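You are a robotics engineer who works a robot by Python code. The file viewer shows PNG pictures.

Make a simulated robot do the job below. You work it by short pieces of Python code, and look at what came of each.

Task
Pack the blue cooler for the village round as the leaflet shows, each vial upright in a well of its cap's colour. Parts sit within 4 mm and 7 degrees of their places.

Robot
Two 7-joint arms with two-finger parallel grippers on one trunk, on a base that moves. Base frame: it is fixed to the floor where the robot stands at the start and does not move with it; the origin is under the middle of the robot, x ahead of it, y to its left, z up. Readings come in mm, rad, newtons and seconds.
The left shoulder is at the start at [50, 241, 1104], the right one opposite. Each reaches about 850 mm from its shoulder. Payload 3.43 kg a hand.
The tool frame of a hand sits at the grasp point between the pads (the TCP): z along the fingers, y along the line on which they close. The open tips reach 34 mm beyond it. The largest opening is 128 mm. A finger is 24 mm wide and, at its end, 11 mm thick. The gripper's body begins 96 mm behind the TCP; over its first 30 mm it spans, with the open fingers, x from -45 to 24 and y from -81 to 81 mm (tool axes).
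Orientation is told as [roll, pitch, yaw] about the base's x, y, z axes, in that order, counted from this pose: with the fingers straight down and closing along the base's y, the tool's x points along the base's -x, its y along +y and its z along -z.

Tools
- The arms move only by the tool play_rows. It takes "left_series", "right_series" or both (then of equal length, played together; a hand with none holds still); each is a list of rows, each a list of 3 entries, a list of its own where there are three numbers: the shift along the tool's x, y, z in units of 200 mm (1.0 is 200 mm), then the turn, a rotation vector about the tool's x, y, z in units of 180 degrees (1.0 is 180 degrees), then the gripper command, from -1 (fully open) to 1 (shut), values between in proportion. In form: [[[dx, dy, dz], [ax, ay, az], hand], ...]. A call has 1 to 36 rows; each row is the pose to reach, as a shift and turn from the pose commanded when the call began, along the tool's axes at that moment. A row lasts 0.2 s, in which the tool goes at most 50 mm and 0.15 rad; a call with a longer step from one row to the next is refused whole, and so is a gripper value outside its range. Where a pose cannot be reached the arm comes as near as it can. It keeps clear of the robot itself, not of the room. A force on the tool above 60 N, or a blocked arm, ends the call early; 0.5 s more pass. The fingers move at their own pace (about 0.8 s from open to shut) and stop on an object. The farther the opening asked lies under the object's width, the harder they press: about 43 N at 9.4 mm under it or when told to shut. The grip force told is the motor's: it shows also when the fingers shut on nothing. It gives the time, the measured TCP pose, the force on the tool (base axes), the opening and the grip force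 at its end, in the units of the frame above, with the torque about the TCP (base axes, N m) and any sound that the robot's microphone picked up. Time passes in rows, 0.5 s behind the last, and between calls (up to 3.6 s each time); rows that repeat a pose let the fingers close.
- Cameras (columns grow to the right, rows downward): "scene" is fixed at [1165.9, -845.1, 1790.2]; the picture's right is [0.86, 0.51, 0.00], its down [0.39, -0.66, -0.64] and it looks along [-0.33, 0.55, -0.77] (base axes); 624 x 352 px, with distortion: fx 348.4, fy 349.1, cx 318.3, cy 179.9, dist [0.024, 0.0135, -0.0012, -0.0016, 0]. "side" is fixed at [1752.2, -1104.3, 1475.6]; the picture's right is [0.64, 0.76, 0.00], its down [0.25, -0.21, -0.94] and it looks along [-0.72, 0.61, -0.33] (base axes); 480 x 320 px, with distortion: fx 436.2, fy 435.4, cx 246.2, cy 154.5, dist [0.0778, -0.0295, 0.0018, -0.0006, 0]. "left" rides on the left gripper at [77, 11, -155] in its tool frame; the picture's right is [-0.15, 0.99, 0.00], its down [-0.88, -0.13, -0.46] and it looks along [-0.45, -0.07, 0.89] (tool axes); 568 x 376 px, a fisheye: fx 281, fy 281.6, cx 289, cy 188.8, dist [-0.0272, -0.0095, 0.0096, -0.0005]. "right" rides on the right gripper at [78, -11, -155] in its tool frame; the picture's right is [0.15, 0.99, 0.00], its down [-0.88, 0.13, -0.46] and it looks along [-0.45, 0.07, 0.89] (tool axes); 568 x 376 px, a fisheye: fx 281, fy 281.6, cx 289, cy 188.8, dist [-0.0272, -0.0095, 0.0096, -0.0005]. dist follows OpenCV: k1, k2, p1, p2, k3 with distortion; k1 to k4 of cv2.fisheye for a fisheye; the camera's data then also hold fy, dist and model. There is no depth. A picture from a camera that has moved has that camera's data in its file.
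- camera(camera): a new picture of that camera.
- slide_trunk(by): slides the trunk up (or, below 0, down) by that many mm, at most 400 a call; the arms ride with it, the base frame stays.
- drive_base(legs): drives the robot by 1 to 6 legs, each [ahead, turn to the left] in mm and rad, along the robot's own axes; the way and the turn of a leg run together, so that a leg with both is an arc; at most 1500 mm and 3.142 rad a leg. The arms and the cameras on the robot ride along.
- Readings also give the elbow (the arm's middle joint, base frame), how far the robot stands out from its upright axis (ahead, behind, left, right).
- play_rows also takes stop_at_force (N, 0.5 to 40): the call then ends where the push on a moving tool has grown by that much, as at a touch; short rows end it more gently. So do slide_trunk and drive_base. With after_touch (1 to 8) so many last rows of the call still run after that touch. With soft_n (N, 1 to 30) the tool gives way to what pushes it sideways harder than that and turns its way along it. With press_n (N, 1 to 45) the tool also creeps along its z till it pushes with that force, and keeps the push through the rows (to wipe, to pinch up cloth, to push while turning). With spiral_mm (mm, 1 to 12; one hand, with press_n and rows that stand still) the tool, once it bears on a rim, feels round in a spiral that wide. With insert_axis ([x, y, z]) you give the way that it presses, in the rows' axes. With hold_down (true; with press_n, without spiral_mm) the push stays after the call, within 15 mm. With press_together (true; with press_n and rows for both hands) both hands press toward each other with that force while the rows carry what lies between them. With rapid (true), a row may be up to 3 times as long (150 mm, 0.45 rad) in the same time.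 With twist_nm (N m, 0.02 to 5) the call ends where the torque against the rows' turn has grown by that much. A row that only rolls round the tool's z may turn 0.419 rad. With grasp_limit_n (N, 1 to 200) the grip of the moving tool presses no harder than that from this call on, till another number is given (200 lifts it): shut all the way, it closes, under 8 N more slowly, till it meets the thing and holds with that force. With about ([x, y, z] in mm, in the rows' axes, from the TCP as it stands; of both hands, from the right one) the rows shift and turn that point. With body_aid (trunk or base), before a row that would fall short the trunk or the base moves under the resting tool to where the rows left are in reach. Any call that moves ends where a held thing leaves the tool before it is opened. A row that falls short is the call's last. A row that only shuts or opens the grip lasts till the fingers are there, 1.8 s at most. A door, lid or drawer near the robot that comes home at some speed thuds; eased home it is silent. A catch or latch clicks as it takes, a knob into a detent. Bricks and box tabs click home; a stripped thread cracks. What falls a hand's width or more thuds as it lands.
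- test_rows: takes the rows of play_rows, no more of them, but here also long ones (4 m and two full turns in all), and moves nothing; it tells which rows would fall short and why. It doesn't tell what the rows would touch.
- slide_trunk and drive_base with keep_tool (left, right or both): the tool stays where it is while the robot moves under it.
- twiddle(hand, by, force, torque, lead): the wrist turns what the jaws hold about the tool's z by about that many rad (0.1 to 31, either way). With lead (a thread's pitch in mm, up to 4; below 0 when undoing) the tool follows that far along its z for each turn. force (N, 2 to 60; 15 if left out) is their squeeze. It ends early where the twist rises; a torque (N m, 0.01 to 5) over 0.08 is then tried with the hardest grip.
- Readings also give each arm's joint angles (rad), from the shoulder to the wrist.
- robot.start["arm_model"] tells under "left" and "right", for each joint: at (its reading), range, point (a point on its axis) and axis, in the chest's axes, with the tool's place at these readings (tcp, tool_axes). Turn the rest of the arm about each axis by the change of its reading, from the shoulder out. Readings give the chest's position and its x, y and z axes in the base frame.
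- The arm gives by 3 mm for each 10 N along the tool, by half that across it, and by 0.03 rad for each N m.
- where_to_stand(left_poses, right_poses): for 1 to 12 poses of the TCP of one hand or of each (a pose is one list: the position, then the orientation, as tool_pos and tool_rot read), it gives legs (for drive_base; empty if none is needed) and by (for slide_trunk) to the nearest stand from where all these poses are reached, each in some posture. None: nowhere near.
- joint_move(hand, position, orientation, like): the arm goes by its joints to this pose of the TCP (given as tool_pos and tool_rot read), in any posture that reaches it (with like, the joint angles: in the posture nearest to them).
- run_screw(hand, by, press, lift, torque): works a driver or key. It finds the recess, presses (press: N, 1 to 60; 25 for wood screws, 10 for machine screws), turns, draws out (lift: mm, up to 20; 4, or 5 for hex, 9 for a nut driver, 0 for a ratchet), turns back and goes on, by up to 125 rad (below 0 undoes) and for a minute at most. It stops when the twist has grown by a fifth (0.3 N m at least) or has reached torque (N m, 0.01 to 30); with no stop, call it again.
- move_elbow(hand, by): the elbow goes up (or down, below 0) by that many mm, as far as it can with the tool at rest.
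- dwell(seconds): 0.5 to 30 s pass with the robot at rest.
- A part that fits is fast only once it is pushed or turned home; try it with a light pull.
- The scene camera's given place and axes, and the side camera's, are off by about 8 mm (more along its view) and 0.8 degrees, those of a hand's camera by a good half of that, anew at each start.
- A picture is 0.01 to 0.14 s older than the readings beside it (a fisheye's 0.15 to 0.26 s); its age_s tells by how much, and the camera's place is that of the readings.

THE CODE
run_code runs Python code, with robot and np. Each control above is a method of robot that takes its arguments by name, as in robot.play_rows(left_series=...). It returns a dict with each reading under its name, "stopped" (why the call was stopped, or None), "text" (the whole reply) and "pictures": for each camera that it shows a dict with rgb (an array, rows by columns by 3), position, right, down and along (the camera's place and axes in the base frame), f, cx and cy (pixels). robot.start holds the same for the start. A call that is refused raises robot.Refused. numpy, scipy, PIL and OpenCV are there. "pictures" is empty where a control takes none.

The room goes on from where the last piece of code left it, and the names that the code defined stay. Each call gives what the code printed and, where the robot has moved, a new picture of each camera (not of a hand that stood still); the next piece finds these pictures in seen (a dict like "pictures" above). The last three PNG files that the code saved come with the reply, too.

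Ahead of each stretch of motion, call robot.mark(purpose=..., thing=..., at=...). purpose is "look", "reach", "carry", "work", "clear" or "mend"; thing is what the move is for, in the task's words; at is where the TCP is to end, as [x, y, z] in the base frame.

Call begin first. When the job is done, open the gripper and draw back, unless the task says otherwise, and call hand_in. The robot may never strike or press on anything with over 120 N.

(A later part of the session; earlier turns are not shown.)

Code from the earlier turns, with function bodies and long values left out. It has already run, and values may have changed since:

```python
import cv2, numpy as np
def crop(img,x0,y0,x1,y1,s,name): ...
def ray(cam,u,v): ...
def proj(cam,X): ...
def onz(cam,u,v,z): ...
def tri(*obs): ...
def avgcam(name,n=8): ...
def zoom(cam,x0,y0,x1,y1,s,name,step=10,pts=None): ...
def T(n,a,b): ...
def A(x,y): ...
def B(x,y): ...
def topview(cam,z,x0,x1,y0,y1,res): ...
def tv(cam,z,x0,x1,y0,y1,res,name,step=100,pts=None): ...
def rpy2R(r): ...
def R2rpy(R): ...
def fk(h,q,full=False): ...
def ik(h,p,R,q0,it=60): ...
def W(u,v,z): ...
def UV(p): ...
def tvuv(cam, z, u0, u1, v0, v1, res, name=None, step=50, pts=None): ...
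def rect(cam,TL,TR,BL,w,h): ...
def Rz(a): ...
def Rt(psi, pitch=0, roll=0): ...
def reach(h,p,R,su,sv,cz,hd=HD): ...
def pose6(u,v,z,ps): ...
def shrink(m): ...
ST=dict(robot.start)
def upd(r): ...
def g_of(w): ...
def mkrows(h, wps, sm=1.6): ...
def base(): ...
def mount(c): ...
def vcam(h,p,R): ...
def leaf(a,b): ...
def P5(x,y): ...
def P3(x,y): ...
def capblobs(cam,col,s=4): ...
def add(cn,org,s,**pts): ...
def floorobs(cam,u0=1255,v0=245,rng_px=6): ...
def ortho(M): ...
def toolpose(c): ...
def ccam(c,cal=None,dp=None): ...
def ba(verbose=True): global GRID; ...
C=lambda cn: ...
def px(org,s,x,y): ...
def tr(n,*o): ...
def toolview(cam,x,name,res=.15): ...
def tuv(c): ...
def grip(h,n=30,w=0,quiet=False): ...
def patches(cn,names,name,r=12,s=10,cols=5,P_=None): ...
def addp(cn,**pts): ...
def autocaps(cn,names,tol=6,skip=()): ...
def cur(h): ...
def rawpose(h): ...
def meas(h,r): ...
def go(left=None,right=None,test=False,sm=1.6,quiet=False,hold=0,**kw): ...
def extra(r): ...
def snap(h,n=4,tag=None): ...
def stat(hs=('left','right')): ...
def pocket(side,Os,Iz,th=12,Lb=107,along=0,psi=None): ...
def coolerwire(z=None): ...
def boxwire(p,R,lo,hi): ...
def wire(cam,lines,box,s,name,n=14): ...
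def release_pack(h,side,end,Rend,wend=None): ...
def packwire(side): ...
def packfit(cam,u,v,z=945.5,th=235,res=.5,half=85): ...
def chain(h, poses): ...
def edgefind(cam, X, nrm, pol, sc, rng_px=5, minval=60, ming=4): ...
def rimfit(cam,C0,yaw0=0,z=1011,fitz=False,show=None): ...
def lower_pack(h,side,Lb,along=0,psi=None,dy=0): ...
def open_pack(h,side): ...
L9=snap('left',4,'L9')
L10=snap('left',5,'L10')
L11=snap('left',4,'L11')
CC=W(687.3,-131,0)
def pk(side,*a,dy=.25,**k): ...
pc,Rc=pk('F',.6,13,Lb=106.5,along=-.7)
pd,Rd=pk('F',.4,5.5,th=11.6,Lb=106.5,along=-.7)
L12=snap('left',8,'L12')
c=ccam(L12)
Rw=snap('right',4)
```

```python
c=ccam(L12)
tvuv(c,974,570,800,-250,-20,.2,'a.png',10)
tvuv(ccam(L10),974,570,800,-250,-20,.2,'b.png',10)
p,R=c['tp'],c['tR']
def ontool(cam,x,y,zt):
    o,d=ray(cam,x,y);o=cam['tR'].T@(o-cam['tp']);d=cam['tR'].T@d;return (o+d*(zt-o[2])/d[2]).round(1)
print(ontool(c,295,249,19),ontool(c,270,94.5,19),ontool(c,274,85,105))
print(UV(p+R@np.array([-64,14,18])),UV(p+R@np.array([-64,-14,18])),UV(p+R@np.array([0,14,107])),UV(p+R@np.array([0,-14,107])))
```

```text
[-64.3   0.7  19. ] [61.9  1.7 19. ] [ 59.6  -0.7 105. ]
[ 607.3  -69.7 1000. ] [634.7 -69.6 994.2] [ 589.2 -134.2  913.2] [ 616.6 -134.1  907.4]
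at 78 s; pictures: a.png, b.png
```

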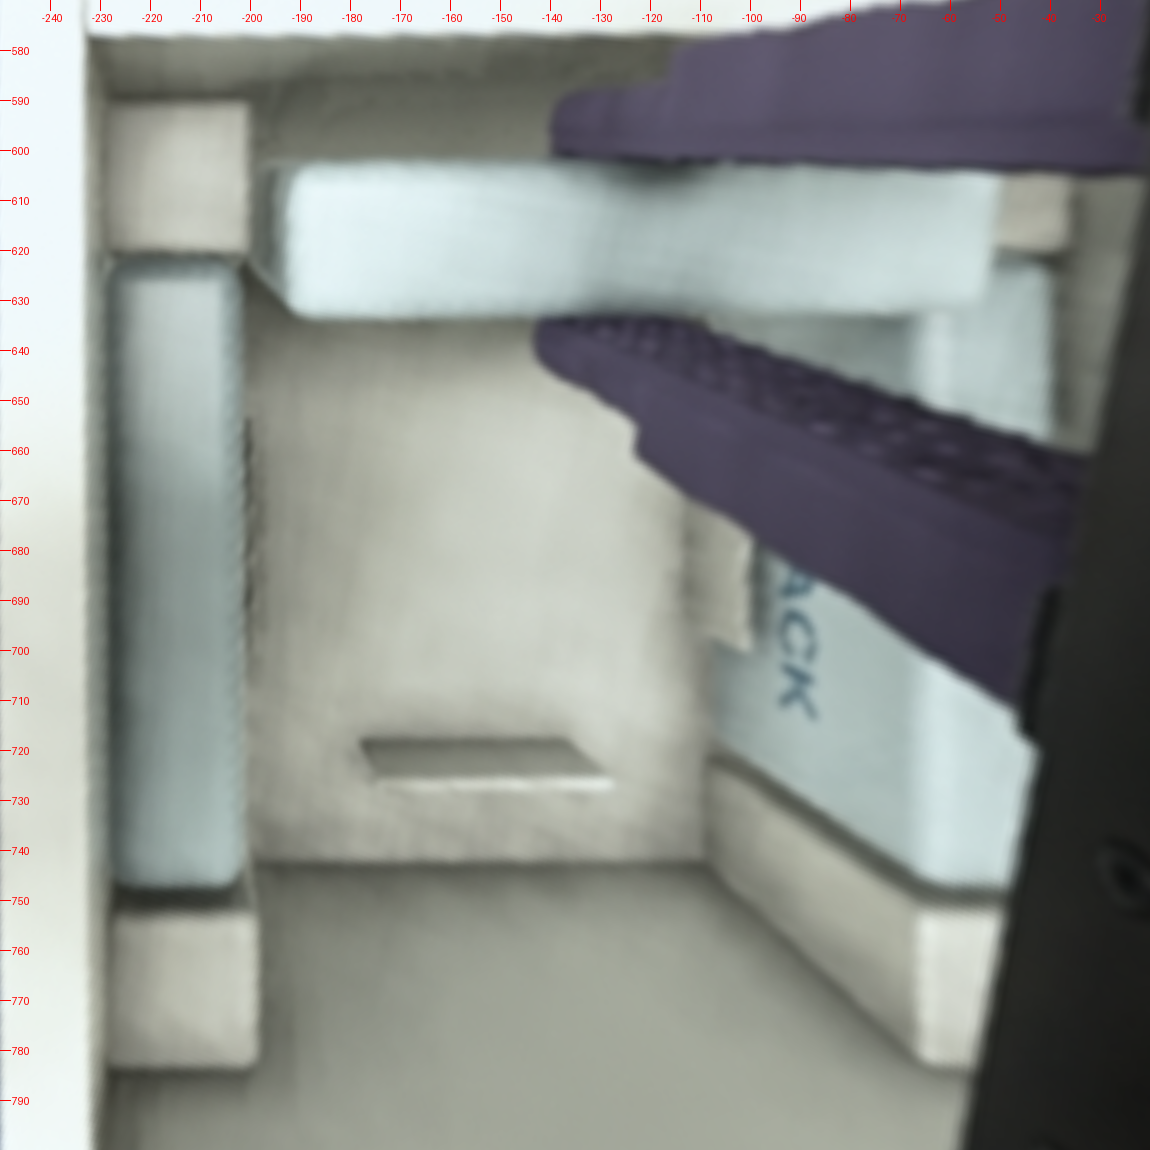

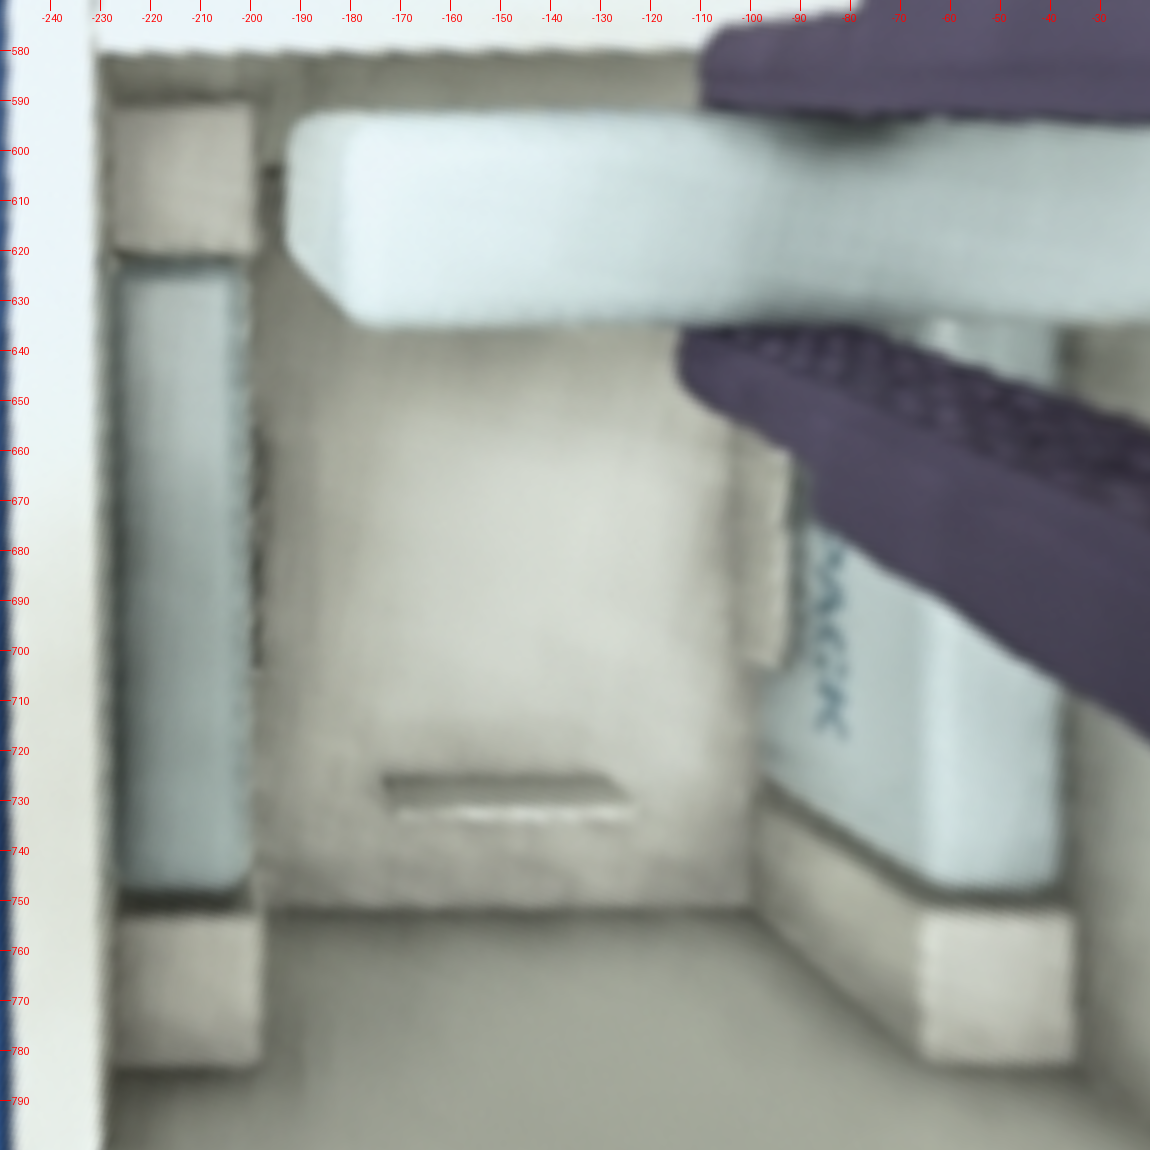

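```python
CC=W(686.6,-132.1,0)
al=-3.1
p0,R0_=cur('left')
pc,Rc=pk('F',.6,13,Lb=106.5,along=al);pd,Rd=pk('F',.4,5.5,th=11.6,Lb=106.5,along=al);print(UV(p0),UV(pc),UV(pd))
ps=pc.copy();ps[2]=p0[2]-.5
r=go(left=[(ps,Rc,None,1.6),(pc,Rc,None,3),(pd,Rd,None,2.2)],stop_at_force=4.5,hold=2,sm=1)
```

```text
[ 625.  -133.6 1015. ] [ 625.6 -135.2 1005.6] [ 624.7 -135.2  998.2]
left err [-0.8  0.8  0.4] [ 0.34  0.66 -0.29]
rows 11 stopped None
left uvz [ 623.9 -134.4  998.6] rpy [ 12.3  -0.3 -90. ] w 28.3 gf 25.8 F [-3.   0.6 -1.4] M [-0.04  0.2  -0.1 ] q [ 1.89 -0.25 -1.86  1.41  1.73 -1.27  0.07] elb [ 695. -424. 1310.]
at 80 s; pictures: scene, left, side
```

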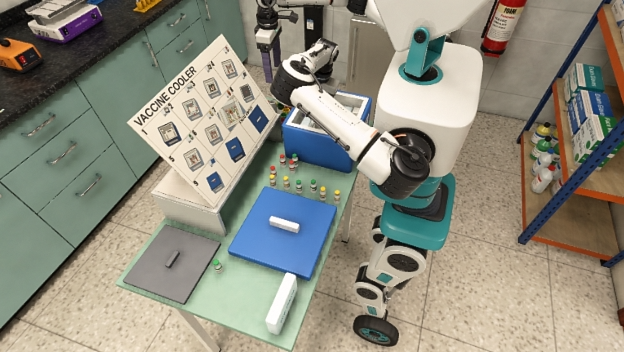

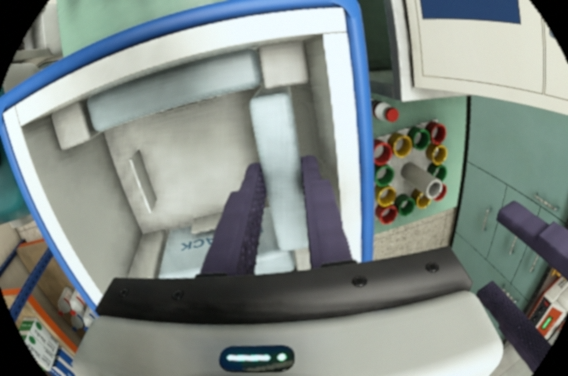

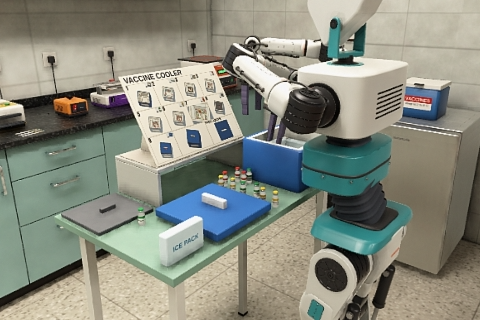

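```python
robot.mark(purpose='clear',thing='ice pack at the far wall',at=list(map(float,W(638,-134,1068))))
wp=open_pack('left','F')
robot.mark(purpose='reach',thing='fourth ice pack',at=list(map(float,W(777.5,-760,964.5))))
wp+=[(W(690,-330,1085),Rt(-90,0,6),40,46),(W(777.5,-760,1030),Rt(-90),40,46),(W(777.5,-760,1005),Rt(-90),40,25)]
r=go(left=wp,test=True)
if 'every row' in r['text']:
    go(left=wp)
    L13=snap('left',5,'L13');c=ccam(L13)
    tvuv(c,945.5,700,850,-870,-660,.2,'a.png',10,[(777.5,-760)])
    zoom(avgcam('scene',3),270,75,390,185,8,'b.png')
```

```text
left uvz [ 625.4 -134.4  998.6] rpy [ 12.3  -0.3 -90. ] w 36.2 gf 1.9 F [-3.9  0.9  0.1] M [ 0.01  0.11 -0.11] q [ 1.89 -0.26 -1.86  1.4   1.73 -1.28  0.07] elb [ 696. -422. 1310.]
test rows 21 every row is in reach
left err [4.6 1.4 3.1] [-0.06 -0.52  0.01]
rows 21 stopped None
left uvz [ 782.1 -758.6 1008.1] rpy [ -0.5   0.1 -90. ] w 39.4 gf 0.1 F [ 0.8  0.4 -0.8] M [-0.01  0.02 -0.01] q [ 1.88  1.98 -1.72  2.22  1.56 -1.76 -1.3 ] elb [1070. -818. 1191.]
at 86 s; pictures: scene, left, side, a.png, b.png
```

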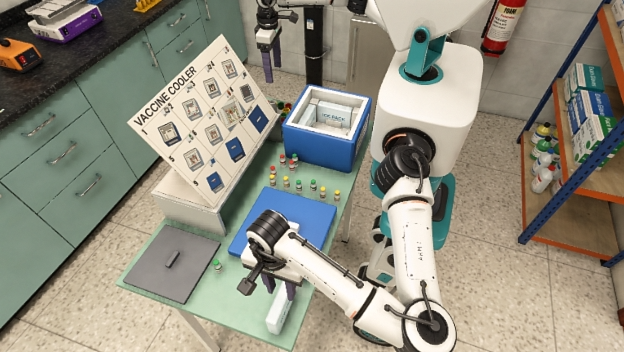

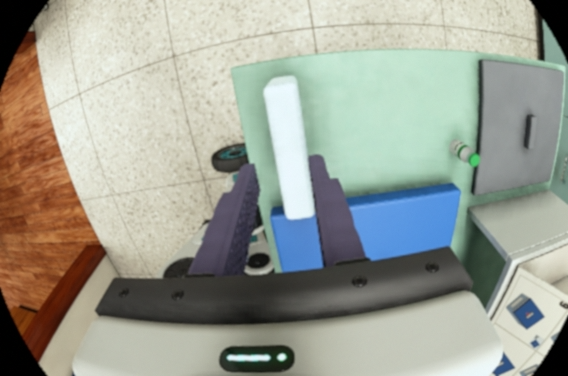

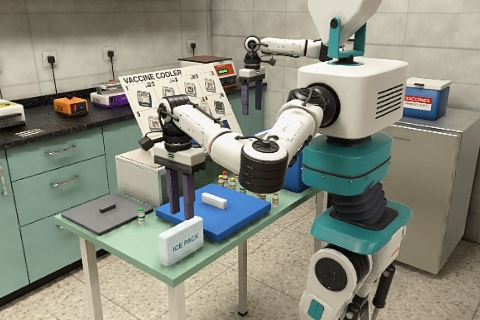

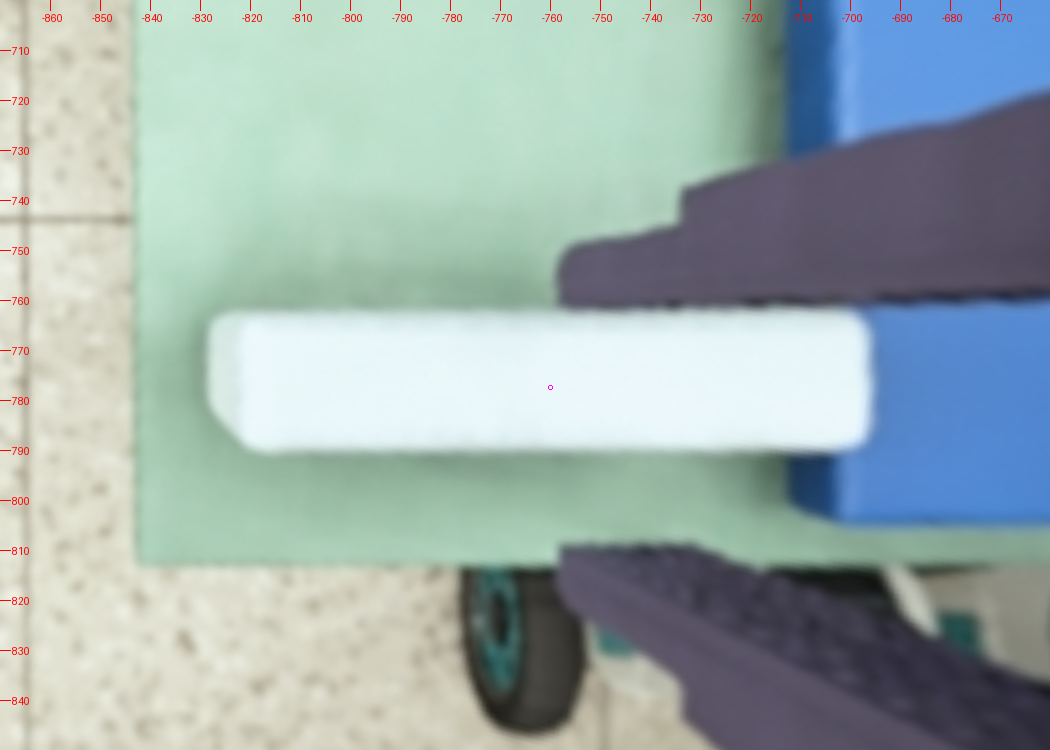

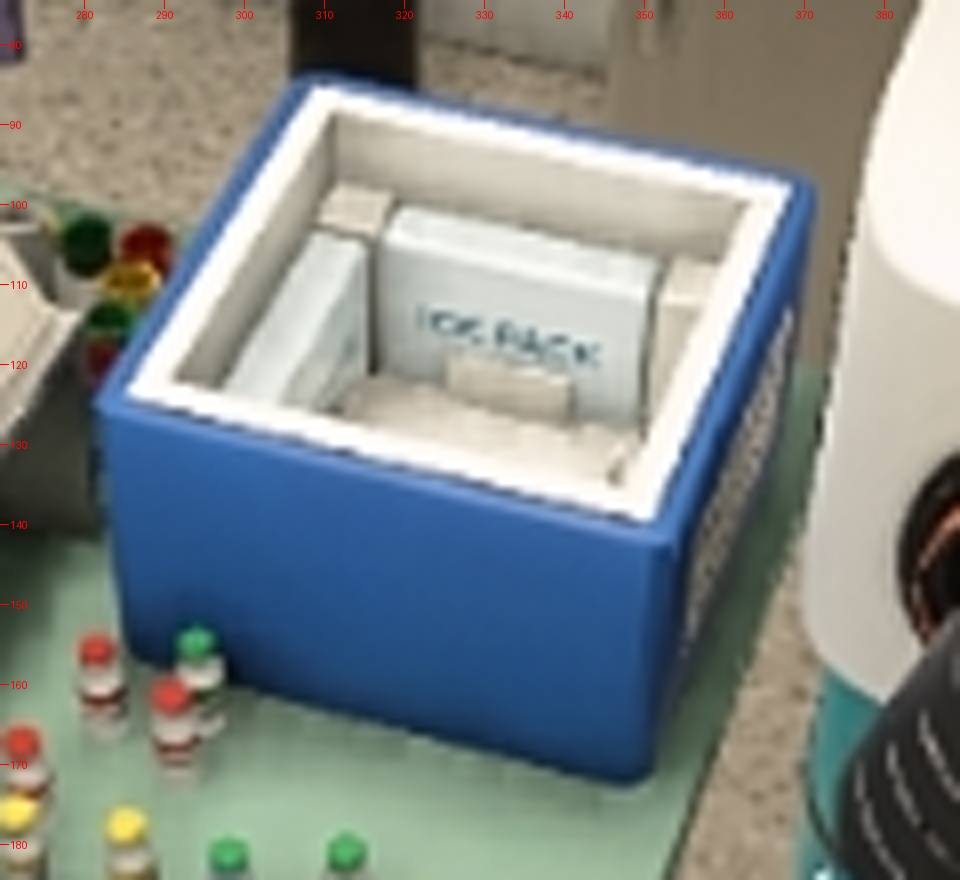

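```python
go(left=[(W(776.3,-758.8,990),Rt(-90),40,15),(W(776.3,-758.8,964.5),Rt(-90),40,15)])
grip('left',30)
L14=snap('left',4,'L14');c=ccam(L14);zt=cur('left')[0][2]
wire(c,[(boxwire(c['tp'],c['tR'],(-63.3,-14,18),(63.3,14,107)),(0,160,0))],(200,50,380,285),4,'b.png')
CC=W(687.4,-133.5,0)
p1,R1_=pocket('N',4,97,Lb=107);pa,_=pocket('N',14,147)
wp=[(W(774,-755,1040),Rt(-90),None,35),(W(750,-400,1142),Rt(-90,0,-6),None,46),(pa,R1_,None,40),(p1,R1_,None,25)]
r=go(left=wp,test=True)
if 'every row' in r['text'] and 27<ST['left_grip_width']<30:
    robot.mark(purpose='carry',thing='ice pack to the near wall of the cooler',at=list(map(float,pocket('N',.5,6)[0])))
    go(left=wp)
    L15=snap('left',5,'L15');c=ccam(L15);CCn,yw=rimfit(c,CC);rimfit(c,CC,fitz=True);CC=CCn
    wire(c,[(coolerwire(),(255,0,0)),(boxwire(c['tp'],c['tR'],(-63.3,-14,18),(63.3,14,107)),(0,160,0))],(180,0,520,285),4,'a.png')
    tvuv(c,974,570,810,-250,-20,.2,'c.png',10)
```

```text
left err [-0.1 -1.4 -1.1] [-0.17  0.   -0.05]
rows 5 stopped None
left uvz [ 776.3 -759.5  964. ] rpy [  0.    0.1 -90. ] w 39.4 gf 0.0 F [-0.4 -0.9 -1.2] M [-0.01 -0.02  0.03] q [ 1.81  1.97 -1.83  2.21  1.47 -1.6  -1.31] elb [1071. -818. 1194.]
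left uvz [ 776.3 -759.5  964. ] rpy [  0.    0.1 -90. ] w 28.7 gf 26.2 F [-0.4  0.3  0.4] M [ 0.04 -0.01 -0.01] q [ 1.81  1.97 -1.83  2.21  1.47 -1.59 -1.31] elb [1071. -818. 1194.]
test rows 21 every row is in reach
left err [-4.4  1.1 -0.9] [-0.23  0.08  0.41]
rows 21 stopped None
left uvz [ 740.5 -132.4 1089.2] rpy [-11.9   0.2 -89.6] w 28.7 gf 25.1 F [-0.8 -0.7 -3.1] M [-0.    0.03  0.01] q [ 1.94 -0.22 -1.61  1.4   2.15 -1.5   0.04] elb [ 697. -431. 1333.]
rim: centre [ 686.  -131.6] yaw 0.14 dz -0.0 bloom -0.1 n 170 med 0.17
rim: centre [ 685.9 -131.6] yaw 0.14 dz -0.3 bloom -0.1 n 170 med 0.15
at 94 s; pictures: scene, left, side, b.png, a.png, c.png
```

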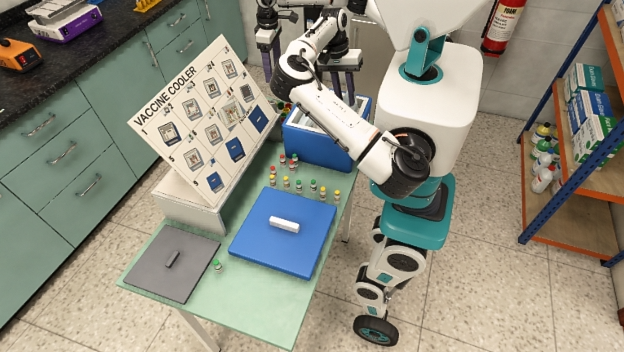

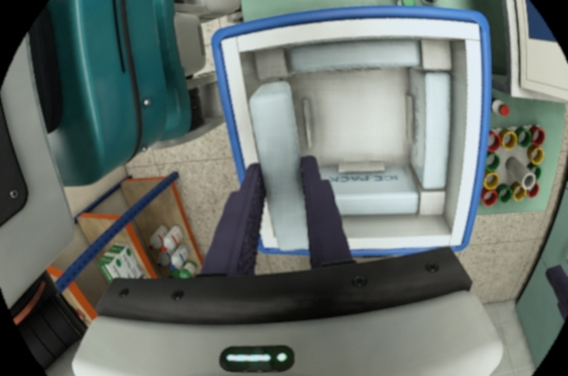

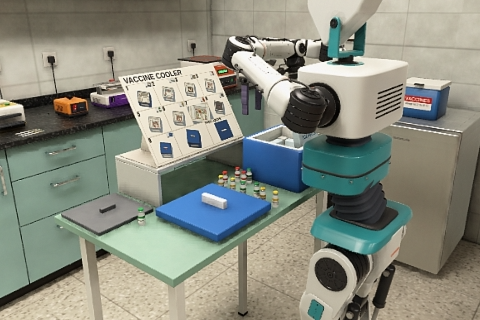

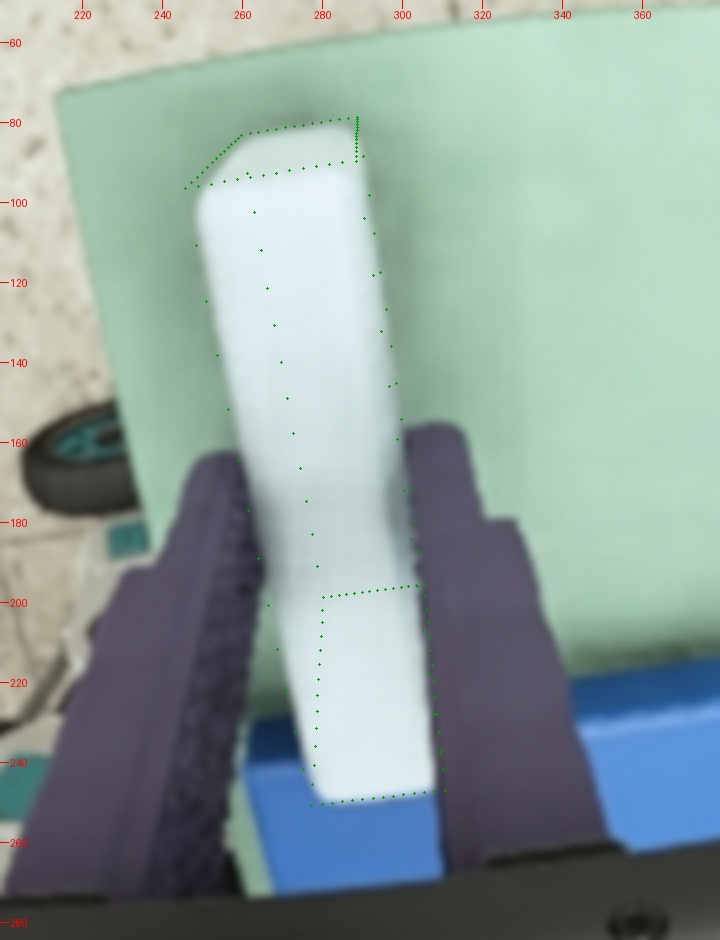

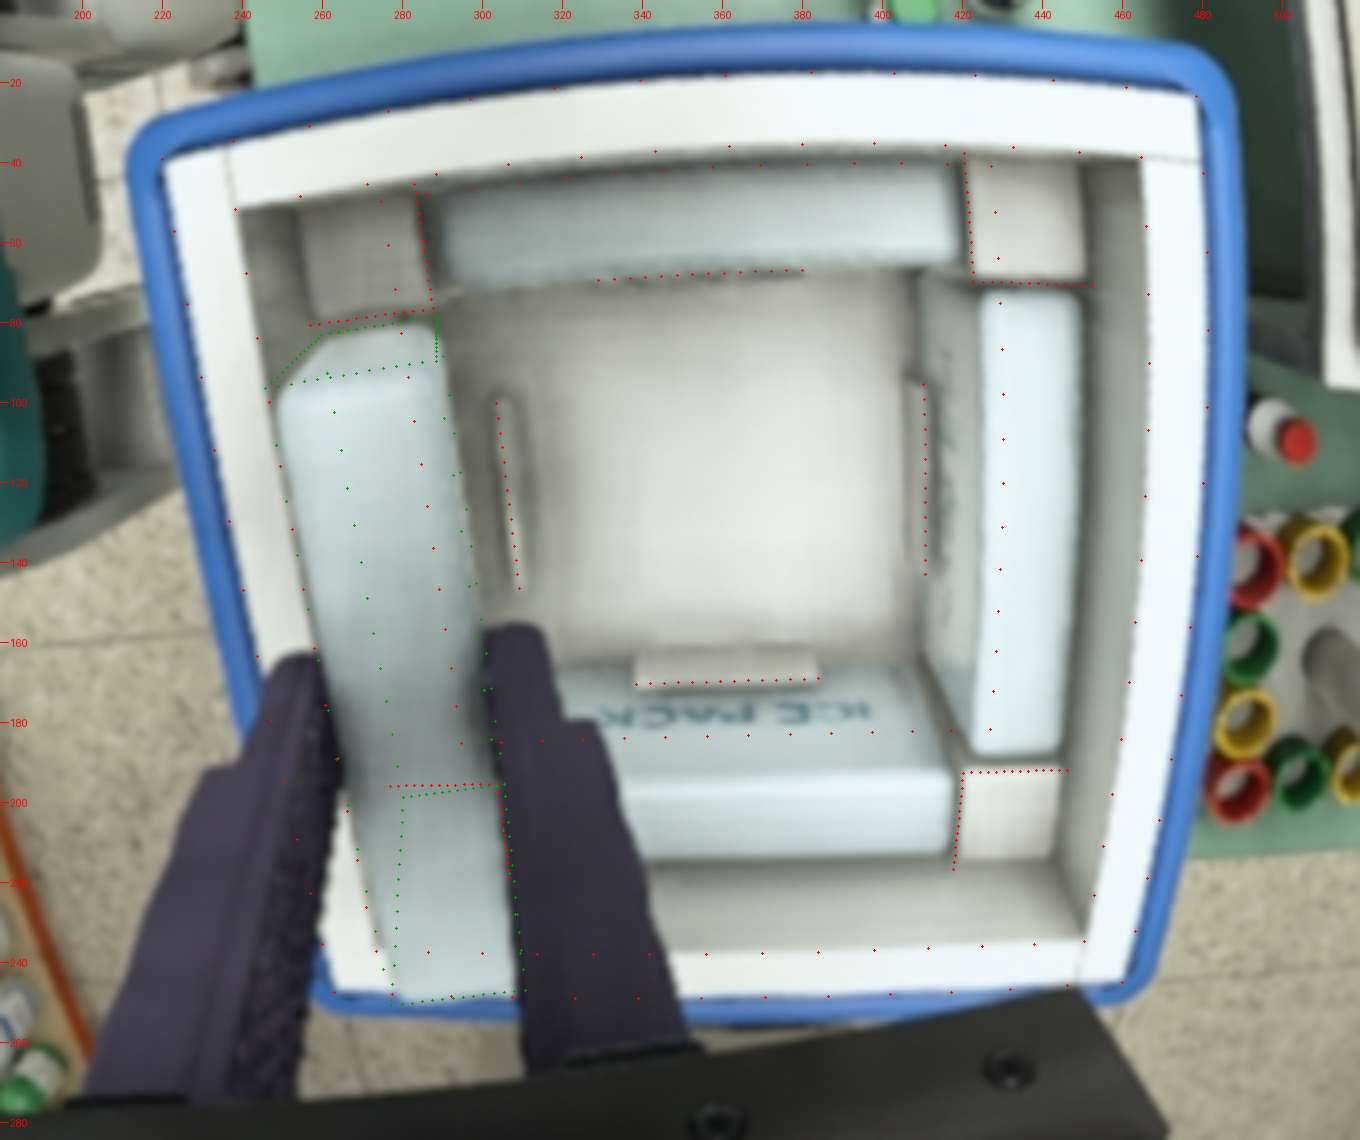

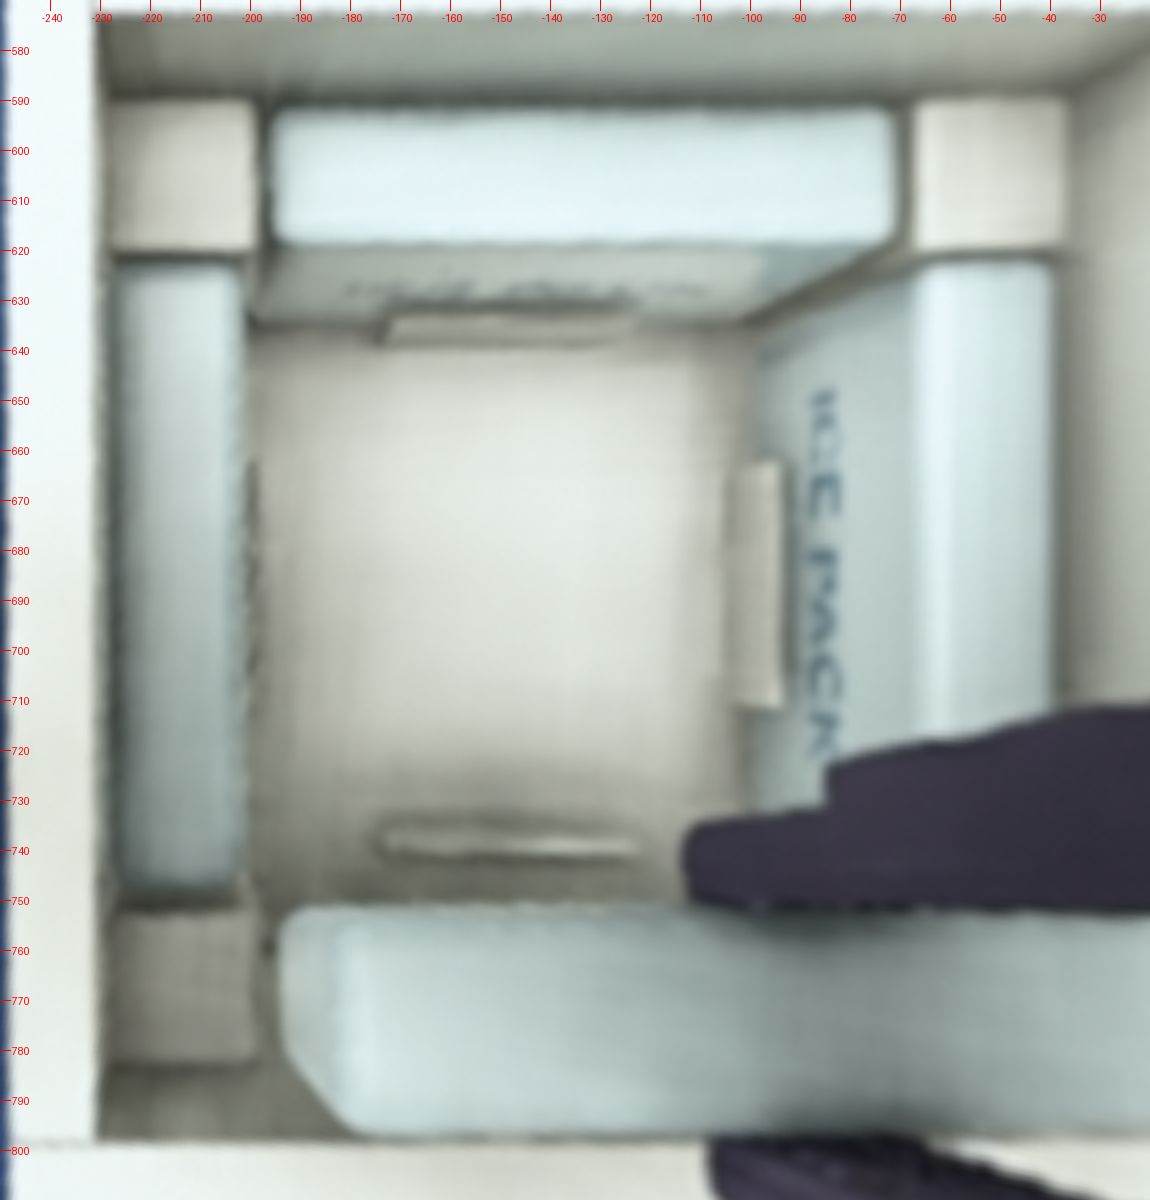

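```python
al=-1.9
pa,Ra=pk('N',3,88,Lb=106.5,along=al,dy=.14);pb,Rb=pk('N',2,34,Lb=106.5,along=al,dy=.14);pc,Rc=pk('N',.6,13,Lb=106.5,along=al,dy=.14);pd,Rd=pk('N',.4,6.5,th=11.7,Lb=106.5,along=al,dy=.14)
r=go(left=[(pa,Ra,None,6),(pb,Rb,None,12),(pc,Rb,None,5),(pd,Rd,None,2.2)],stop_at_force=4.5,hold=2)
L16=snap('left',4,'L16');c=ccam(L16);rimfit(c,CC)
```

```text
left err [ 1.5 -0.1  2.3] [ 0.29 -0.16 -0.18]
rows 17 stopped None
left uvz [ 749.2 -133.6 1001.5] rpy [-11.9  -0.3 -90. ] w 28.7 gf 25.9 F [ 1.2  0.5 -2.8] M [-0.01 -0.06  0.02] q [ 1.81 -0.23 -1.75  1.49  2.04 -1.34  0.07] elb [ 686. -430. 1288.]
rim: centre [ 684.9 -131.7] yaw 0.23 dz -0.0 bloom -0.1 n 81 med 0.23
at 98 s; pictures: scene, left, side
```

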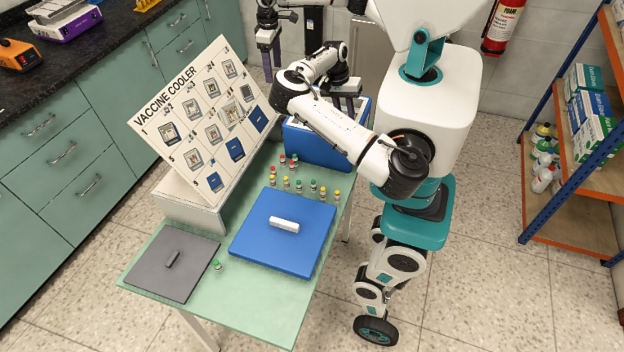

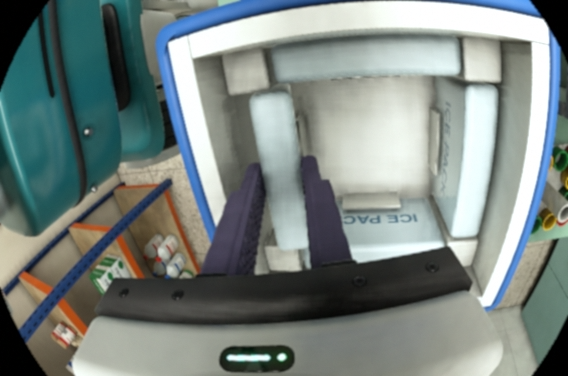

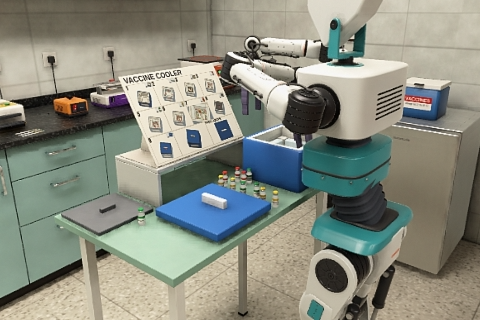

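```python
robot.mark(purpose='clear',thing='ice pack at the near wall',at=list(map(float,W(735,-134,1070))))
wp=open_pack('left','N')
robot.mark(purpose='reach',thing='green vial at the left end',at=list(map(float,W(580,-722,1020))))
wp+=[(W(690,-330,1085),Rt(-60,0,-4),40,46),(W(620,-680,1050),Rt(0),40,46),(W(580,-722,1020),Rt(0),40,30)]
r=go(left=wp,test=True)
if 'every row' in r['text']:
    go(left=wp)
    L17=snap('left',5,'L17')
    zoom(avgcam('scene',3),270,75,390,185,8,'b.png')
R12=snap('right',6,'R12');c=ccam(R12)
tvuv(c,879,350,560,-170,30,.2,'a.png',10)
tvuv(ccam(L17),911,500,640,-790,-650,.2,'c.png',10)
```

```text
left uvz [ 747.7 -133.6 1001.5] rpy [-11.9  -0.3 -90. ] w 34.2 gf 1.5 F [ 3.8 -0.2  1.5] M [-0.02 -0.13  0.07] q [ 1.81 -0.23 -1.75  1.48  2.04 -1.34  0.06] elb [ 687. -432. 1290.]
test rows 21 every row is in reach
left err [-1.1 -0.4 -0.1] [ 0.17 -0.17  0.15]
rows 21 stopped None
left uvz [ 579.4 -722.2 1020. ] rpy [-0.1  0.1  0.1] w 39.7 gf 0.1 F [ 0.2  0.3 -0.4] M [0.01 0.01 0.01] q [ 2.06  1.24 -2.1   1.64  1.72 -1.51  0.36] elb [ 865. -812. 1271.]
at 104 s; pictures: scene, left, side, b.png, a.png, c.png
```

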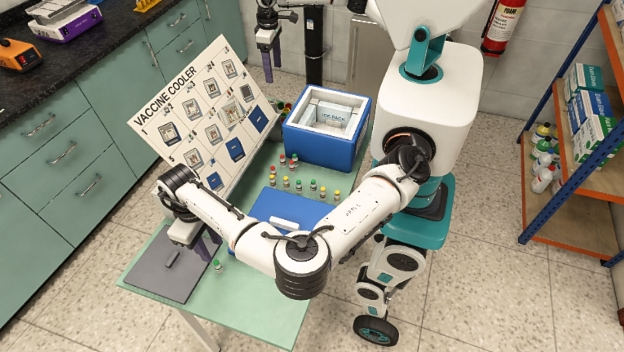

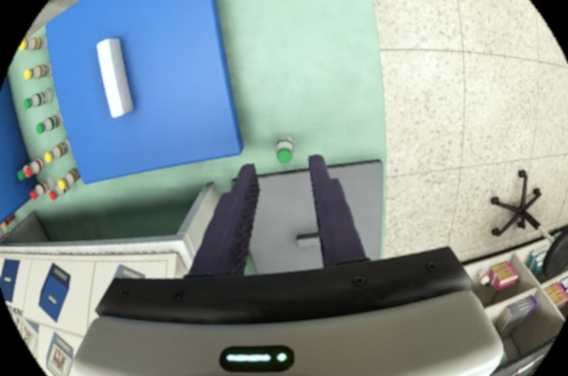

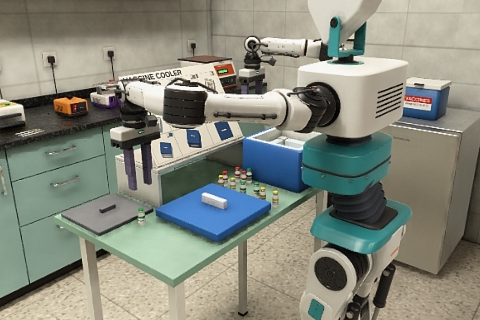

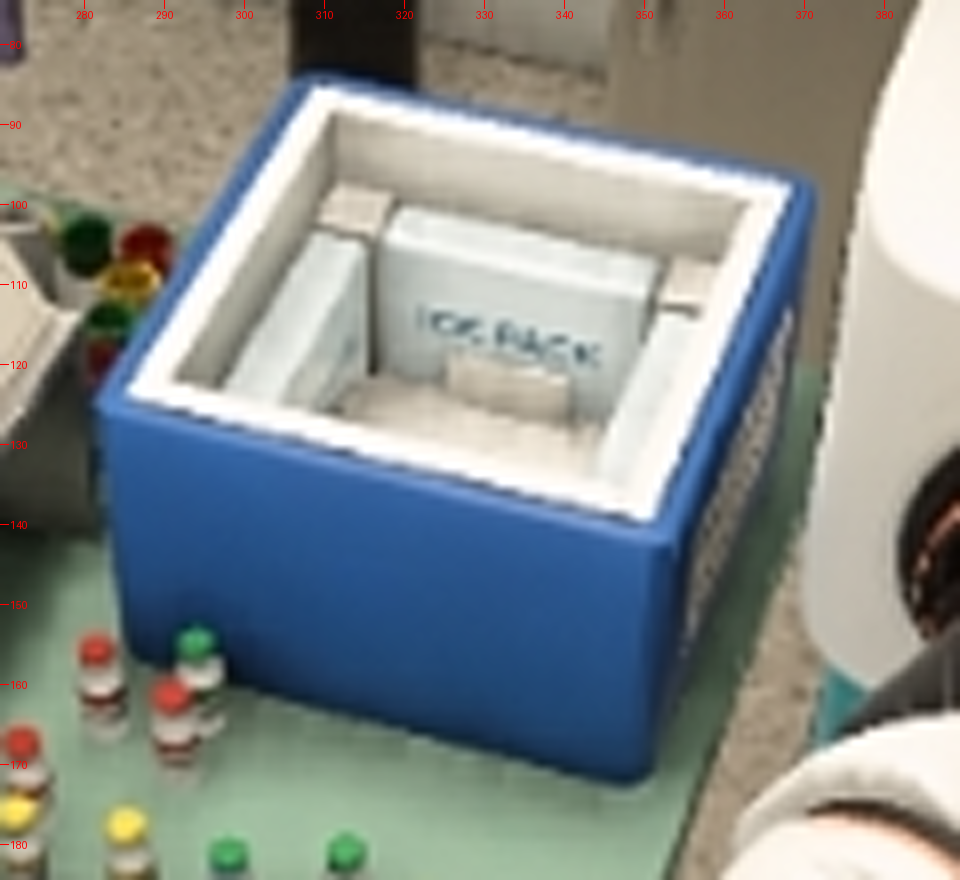

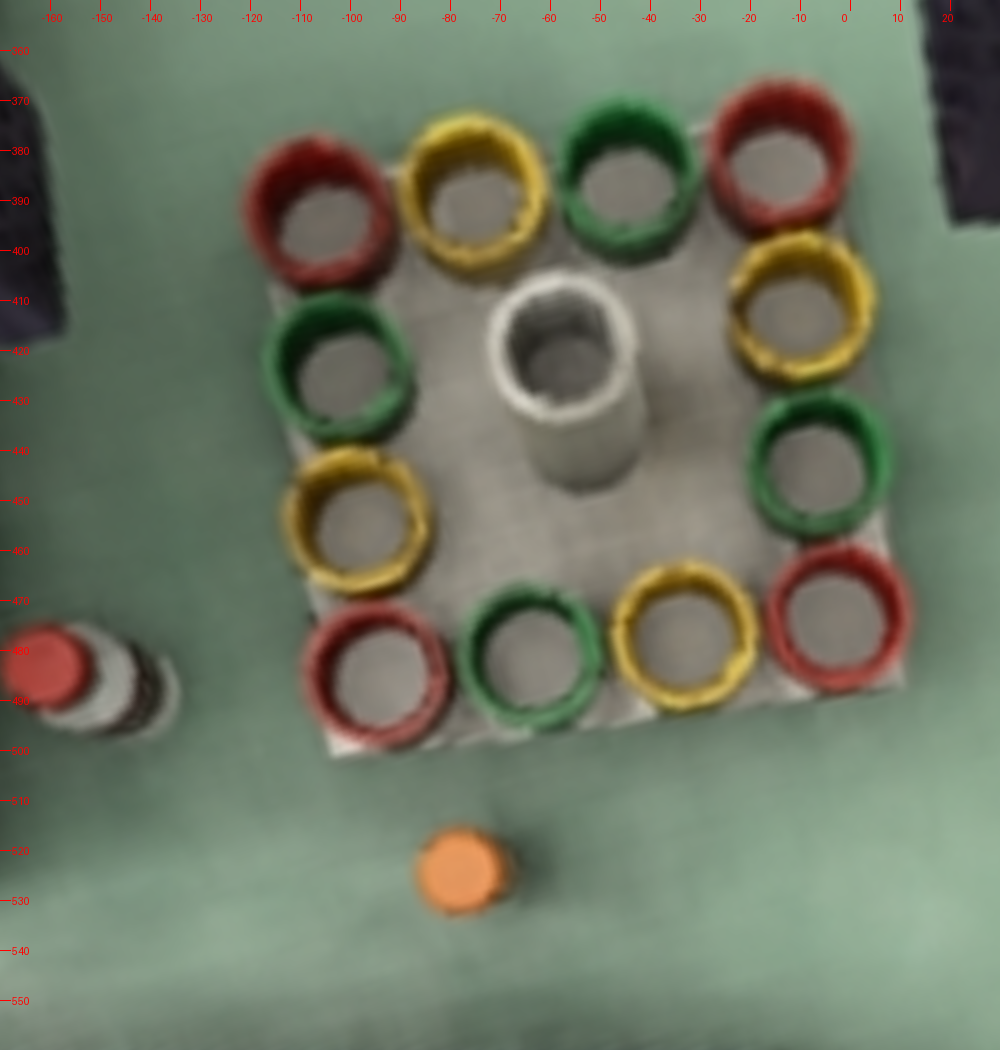

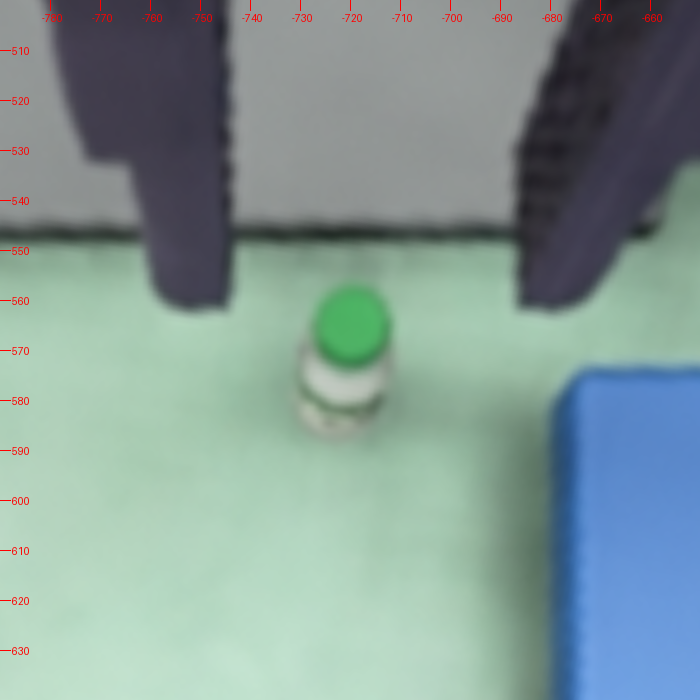

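```python
robot.mark(purpose='reach',thing='rack',at=list(map(float,W(432.7,-54.2,930))))
wp=[(W(432.7,-54.2,990),Rt(7.2),38,28,3),(W(432.7,-54.2,930),Rt(7.2),38,20)]
r=go(right=wp,test=True)
if 'every row' in r['text']:
    go(right=wp)
    R13=snap('right',4,'R13');c=ccam(R13)
    tvuv(c,879,350,560,-170,30,.2,'a.png',10);tvuv(c,926,380,490,-110,0,.15,'b.png',10,[(432.7,-54.2)])
```

```text
test rows 9 every row is in reach
right err [-0.1  0.9 -0.7] [-0.44  0.23 -0.11]
rows 9 stopped None
right uvz [432.6 -53.8 929.6] rpy [ 0.2 -0.1  7.1] w 37.7 gf 0.1 F [-0.2 -1.1  0.7] M [-0.02 -0.03  0.01] q [ 1.56  0.47 -1.78  1.04 -1.47  1.38 -2.72] elb [ 697.   86. 1219.]
at 106 s; pictures: scene, right, side, a.png, b.png
```

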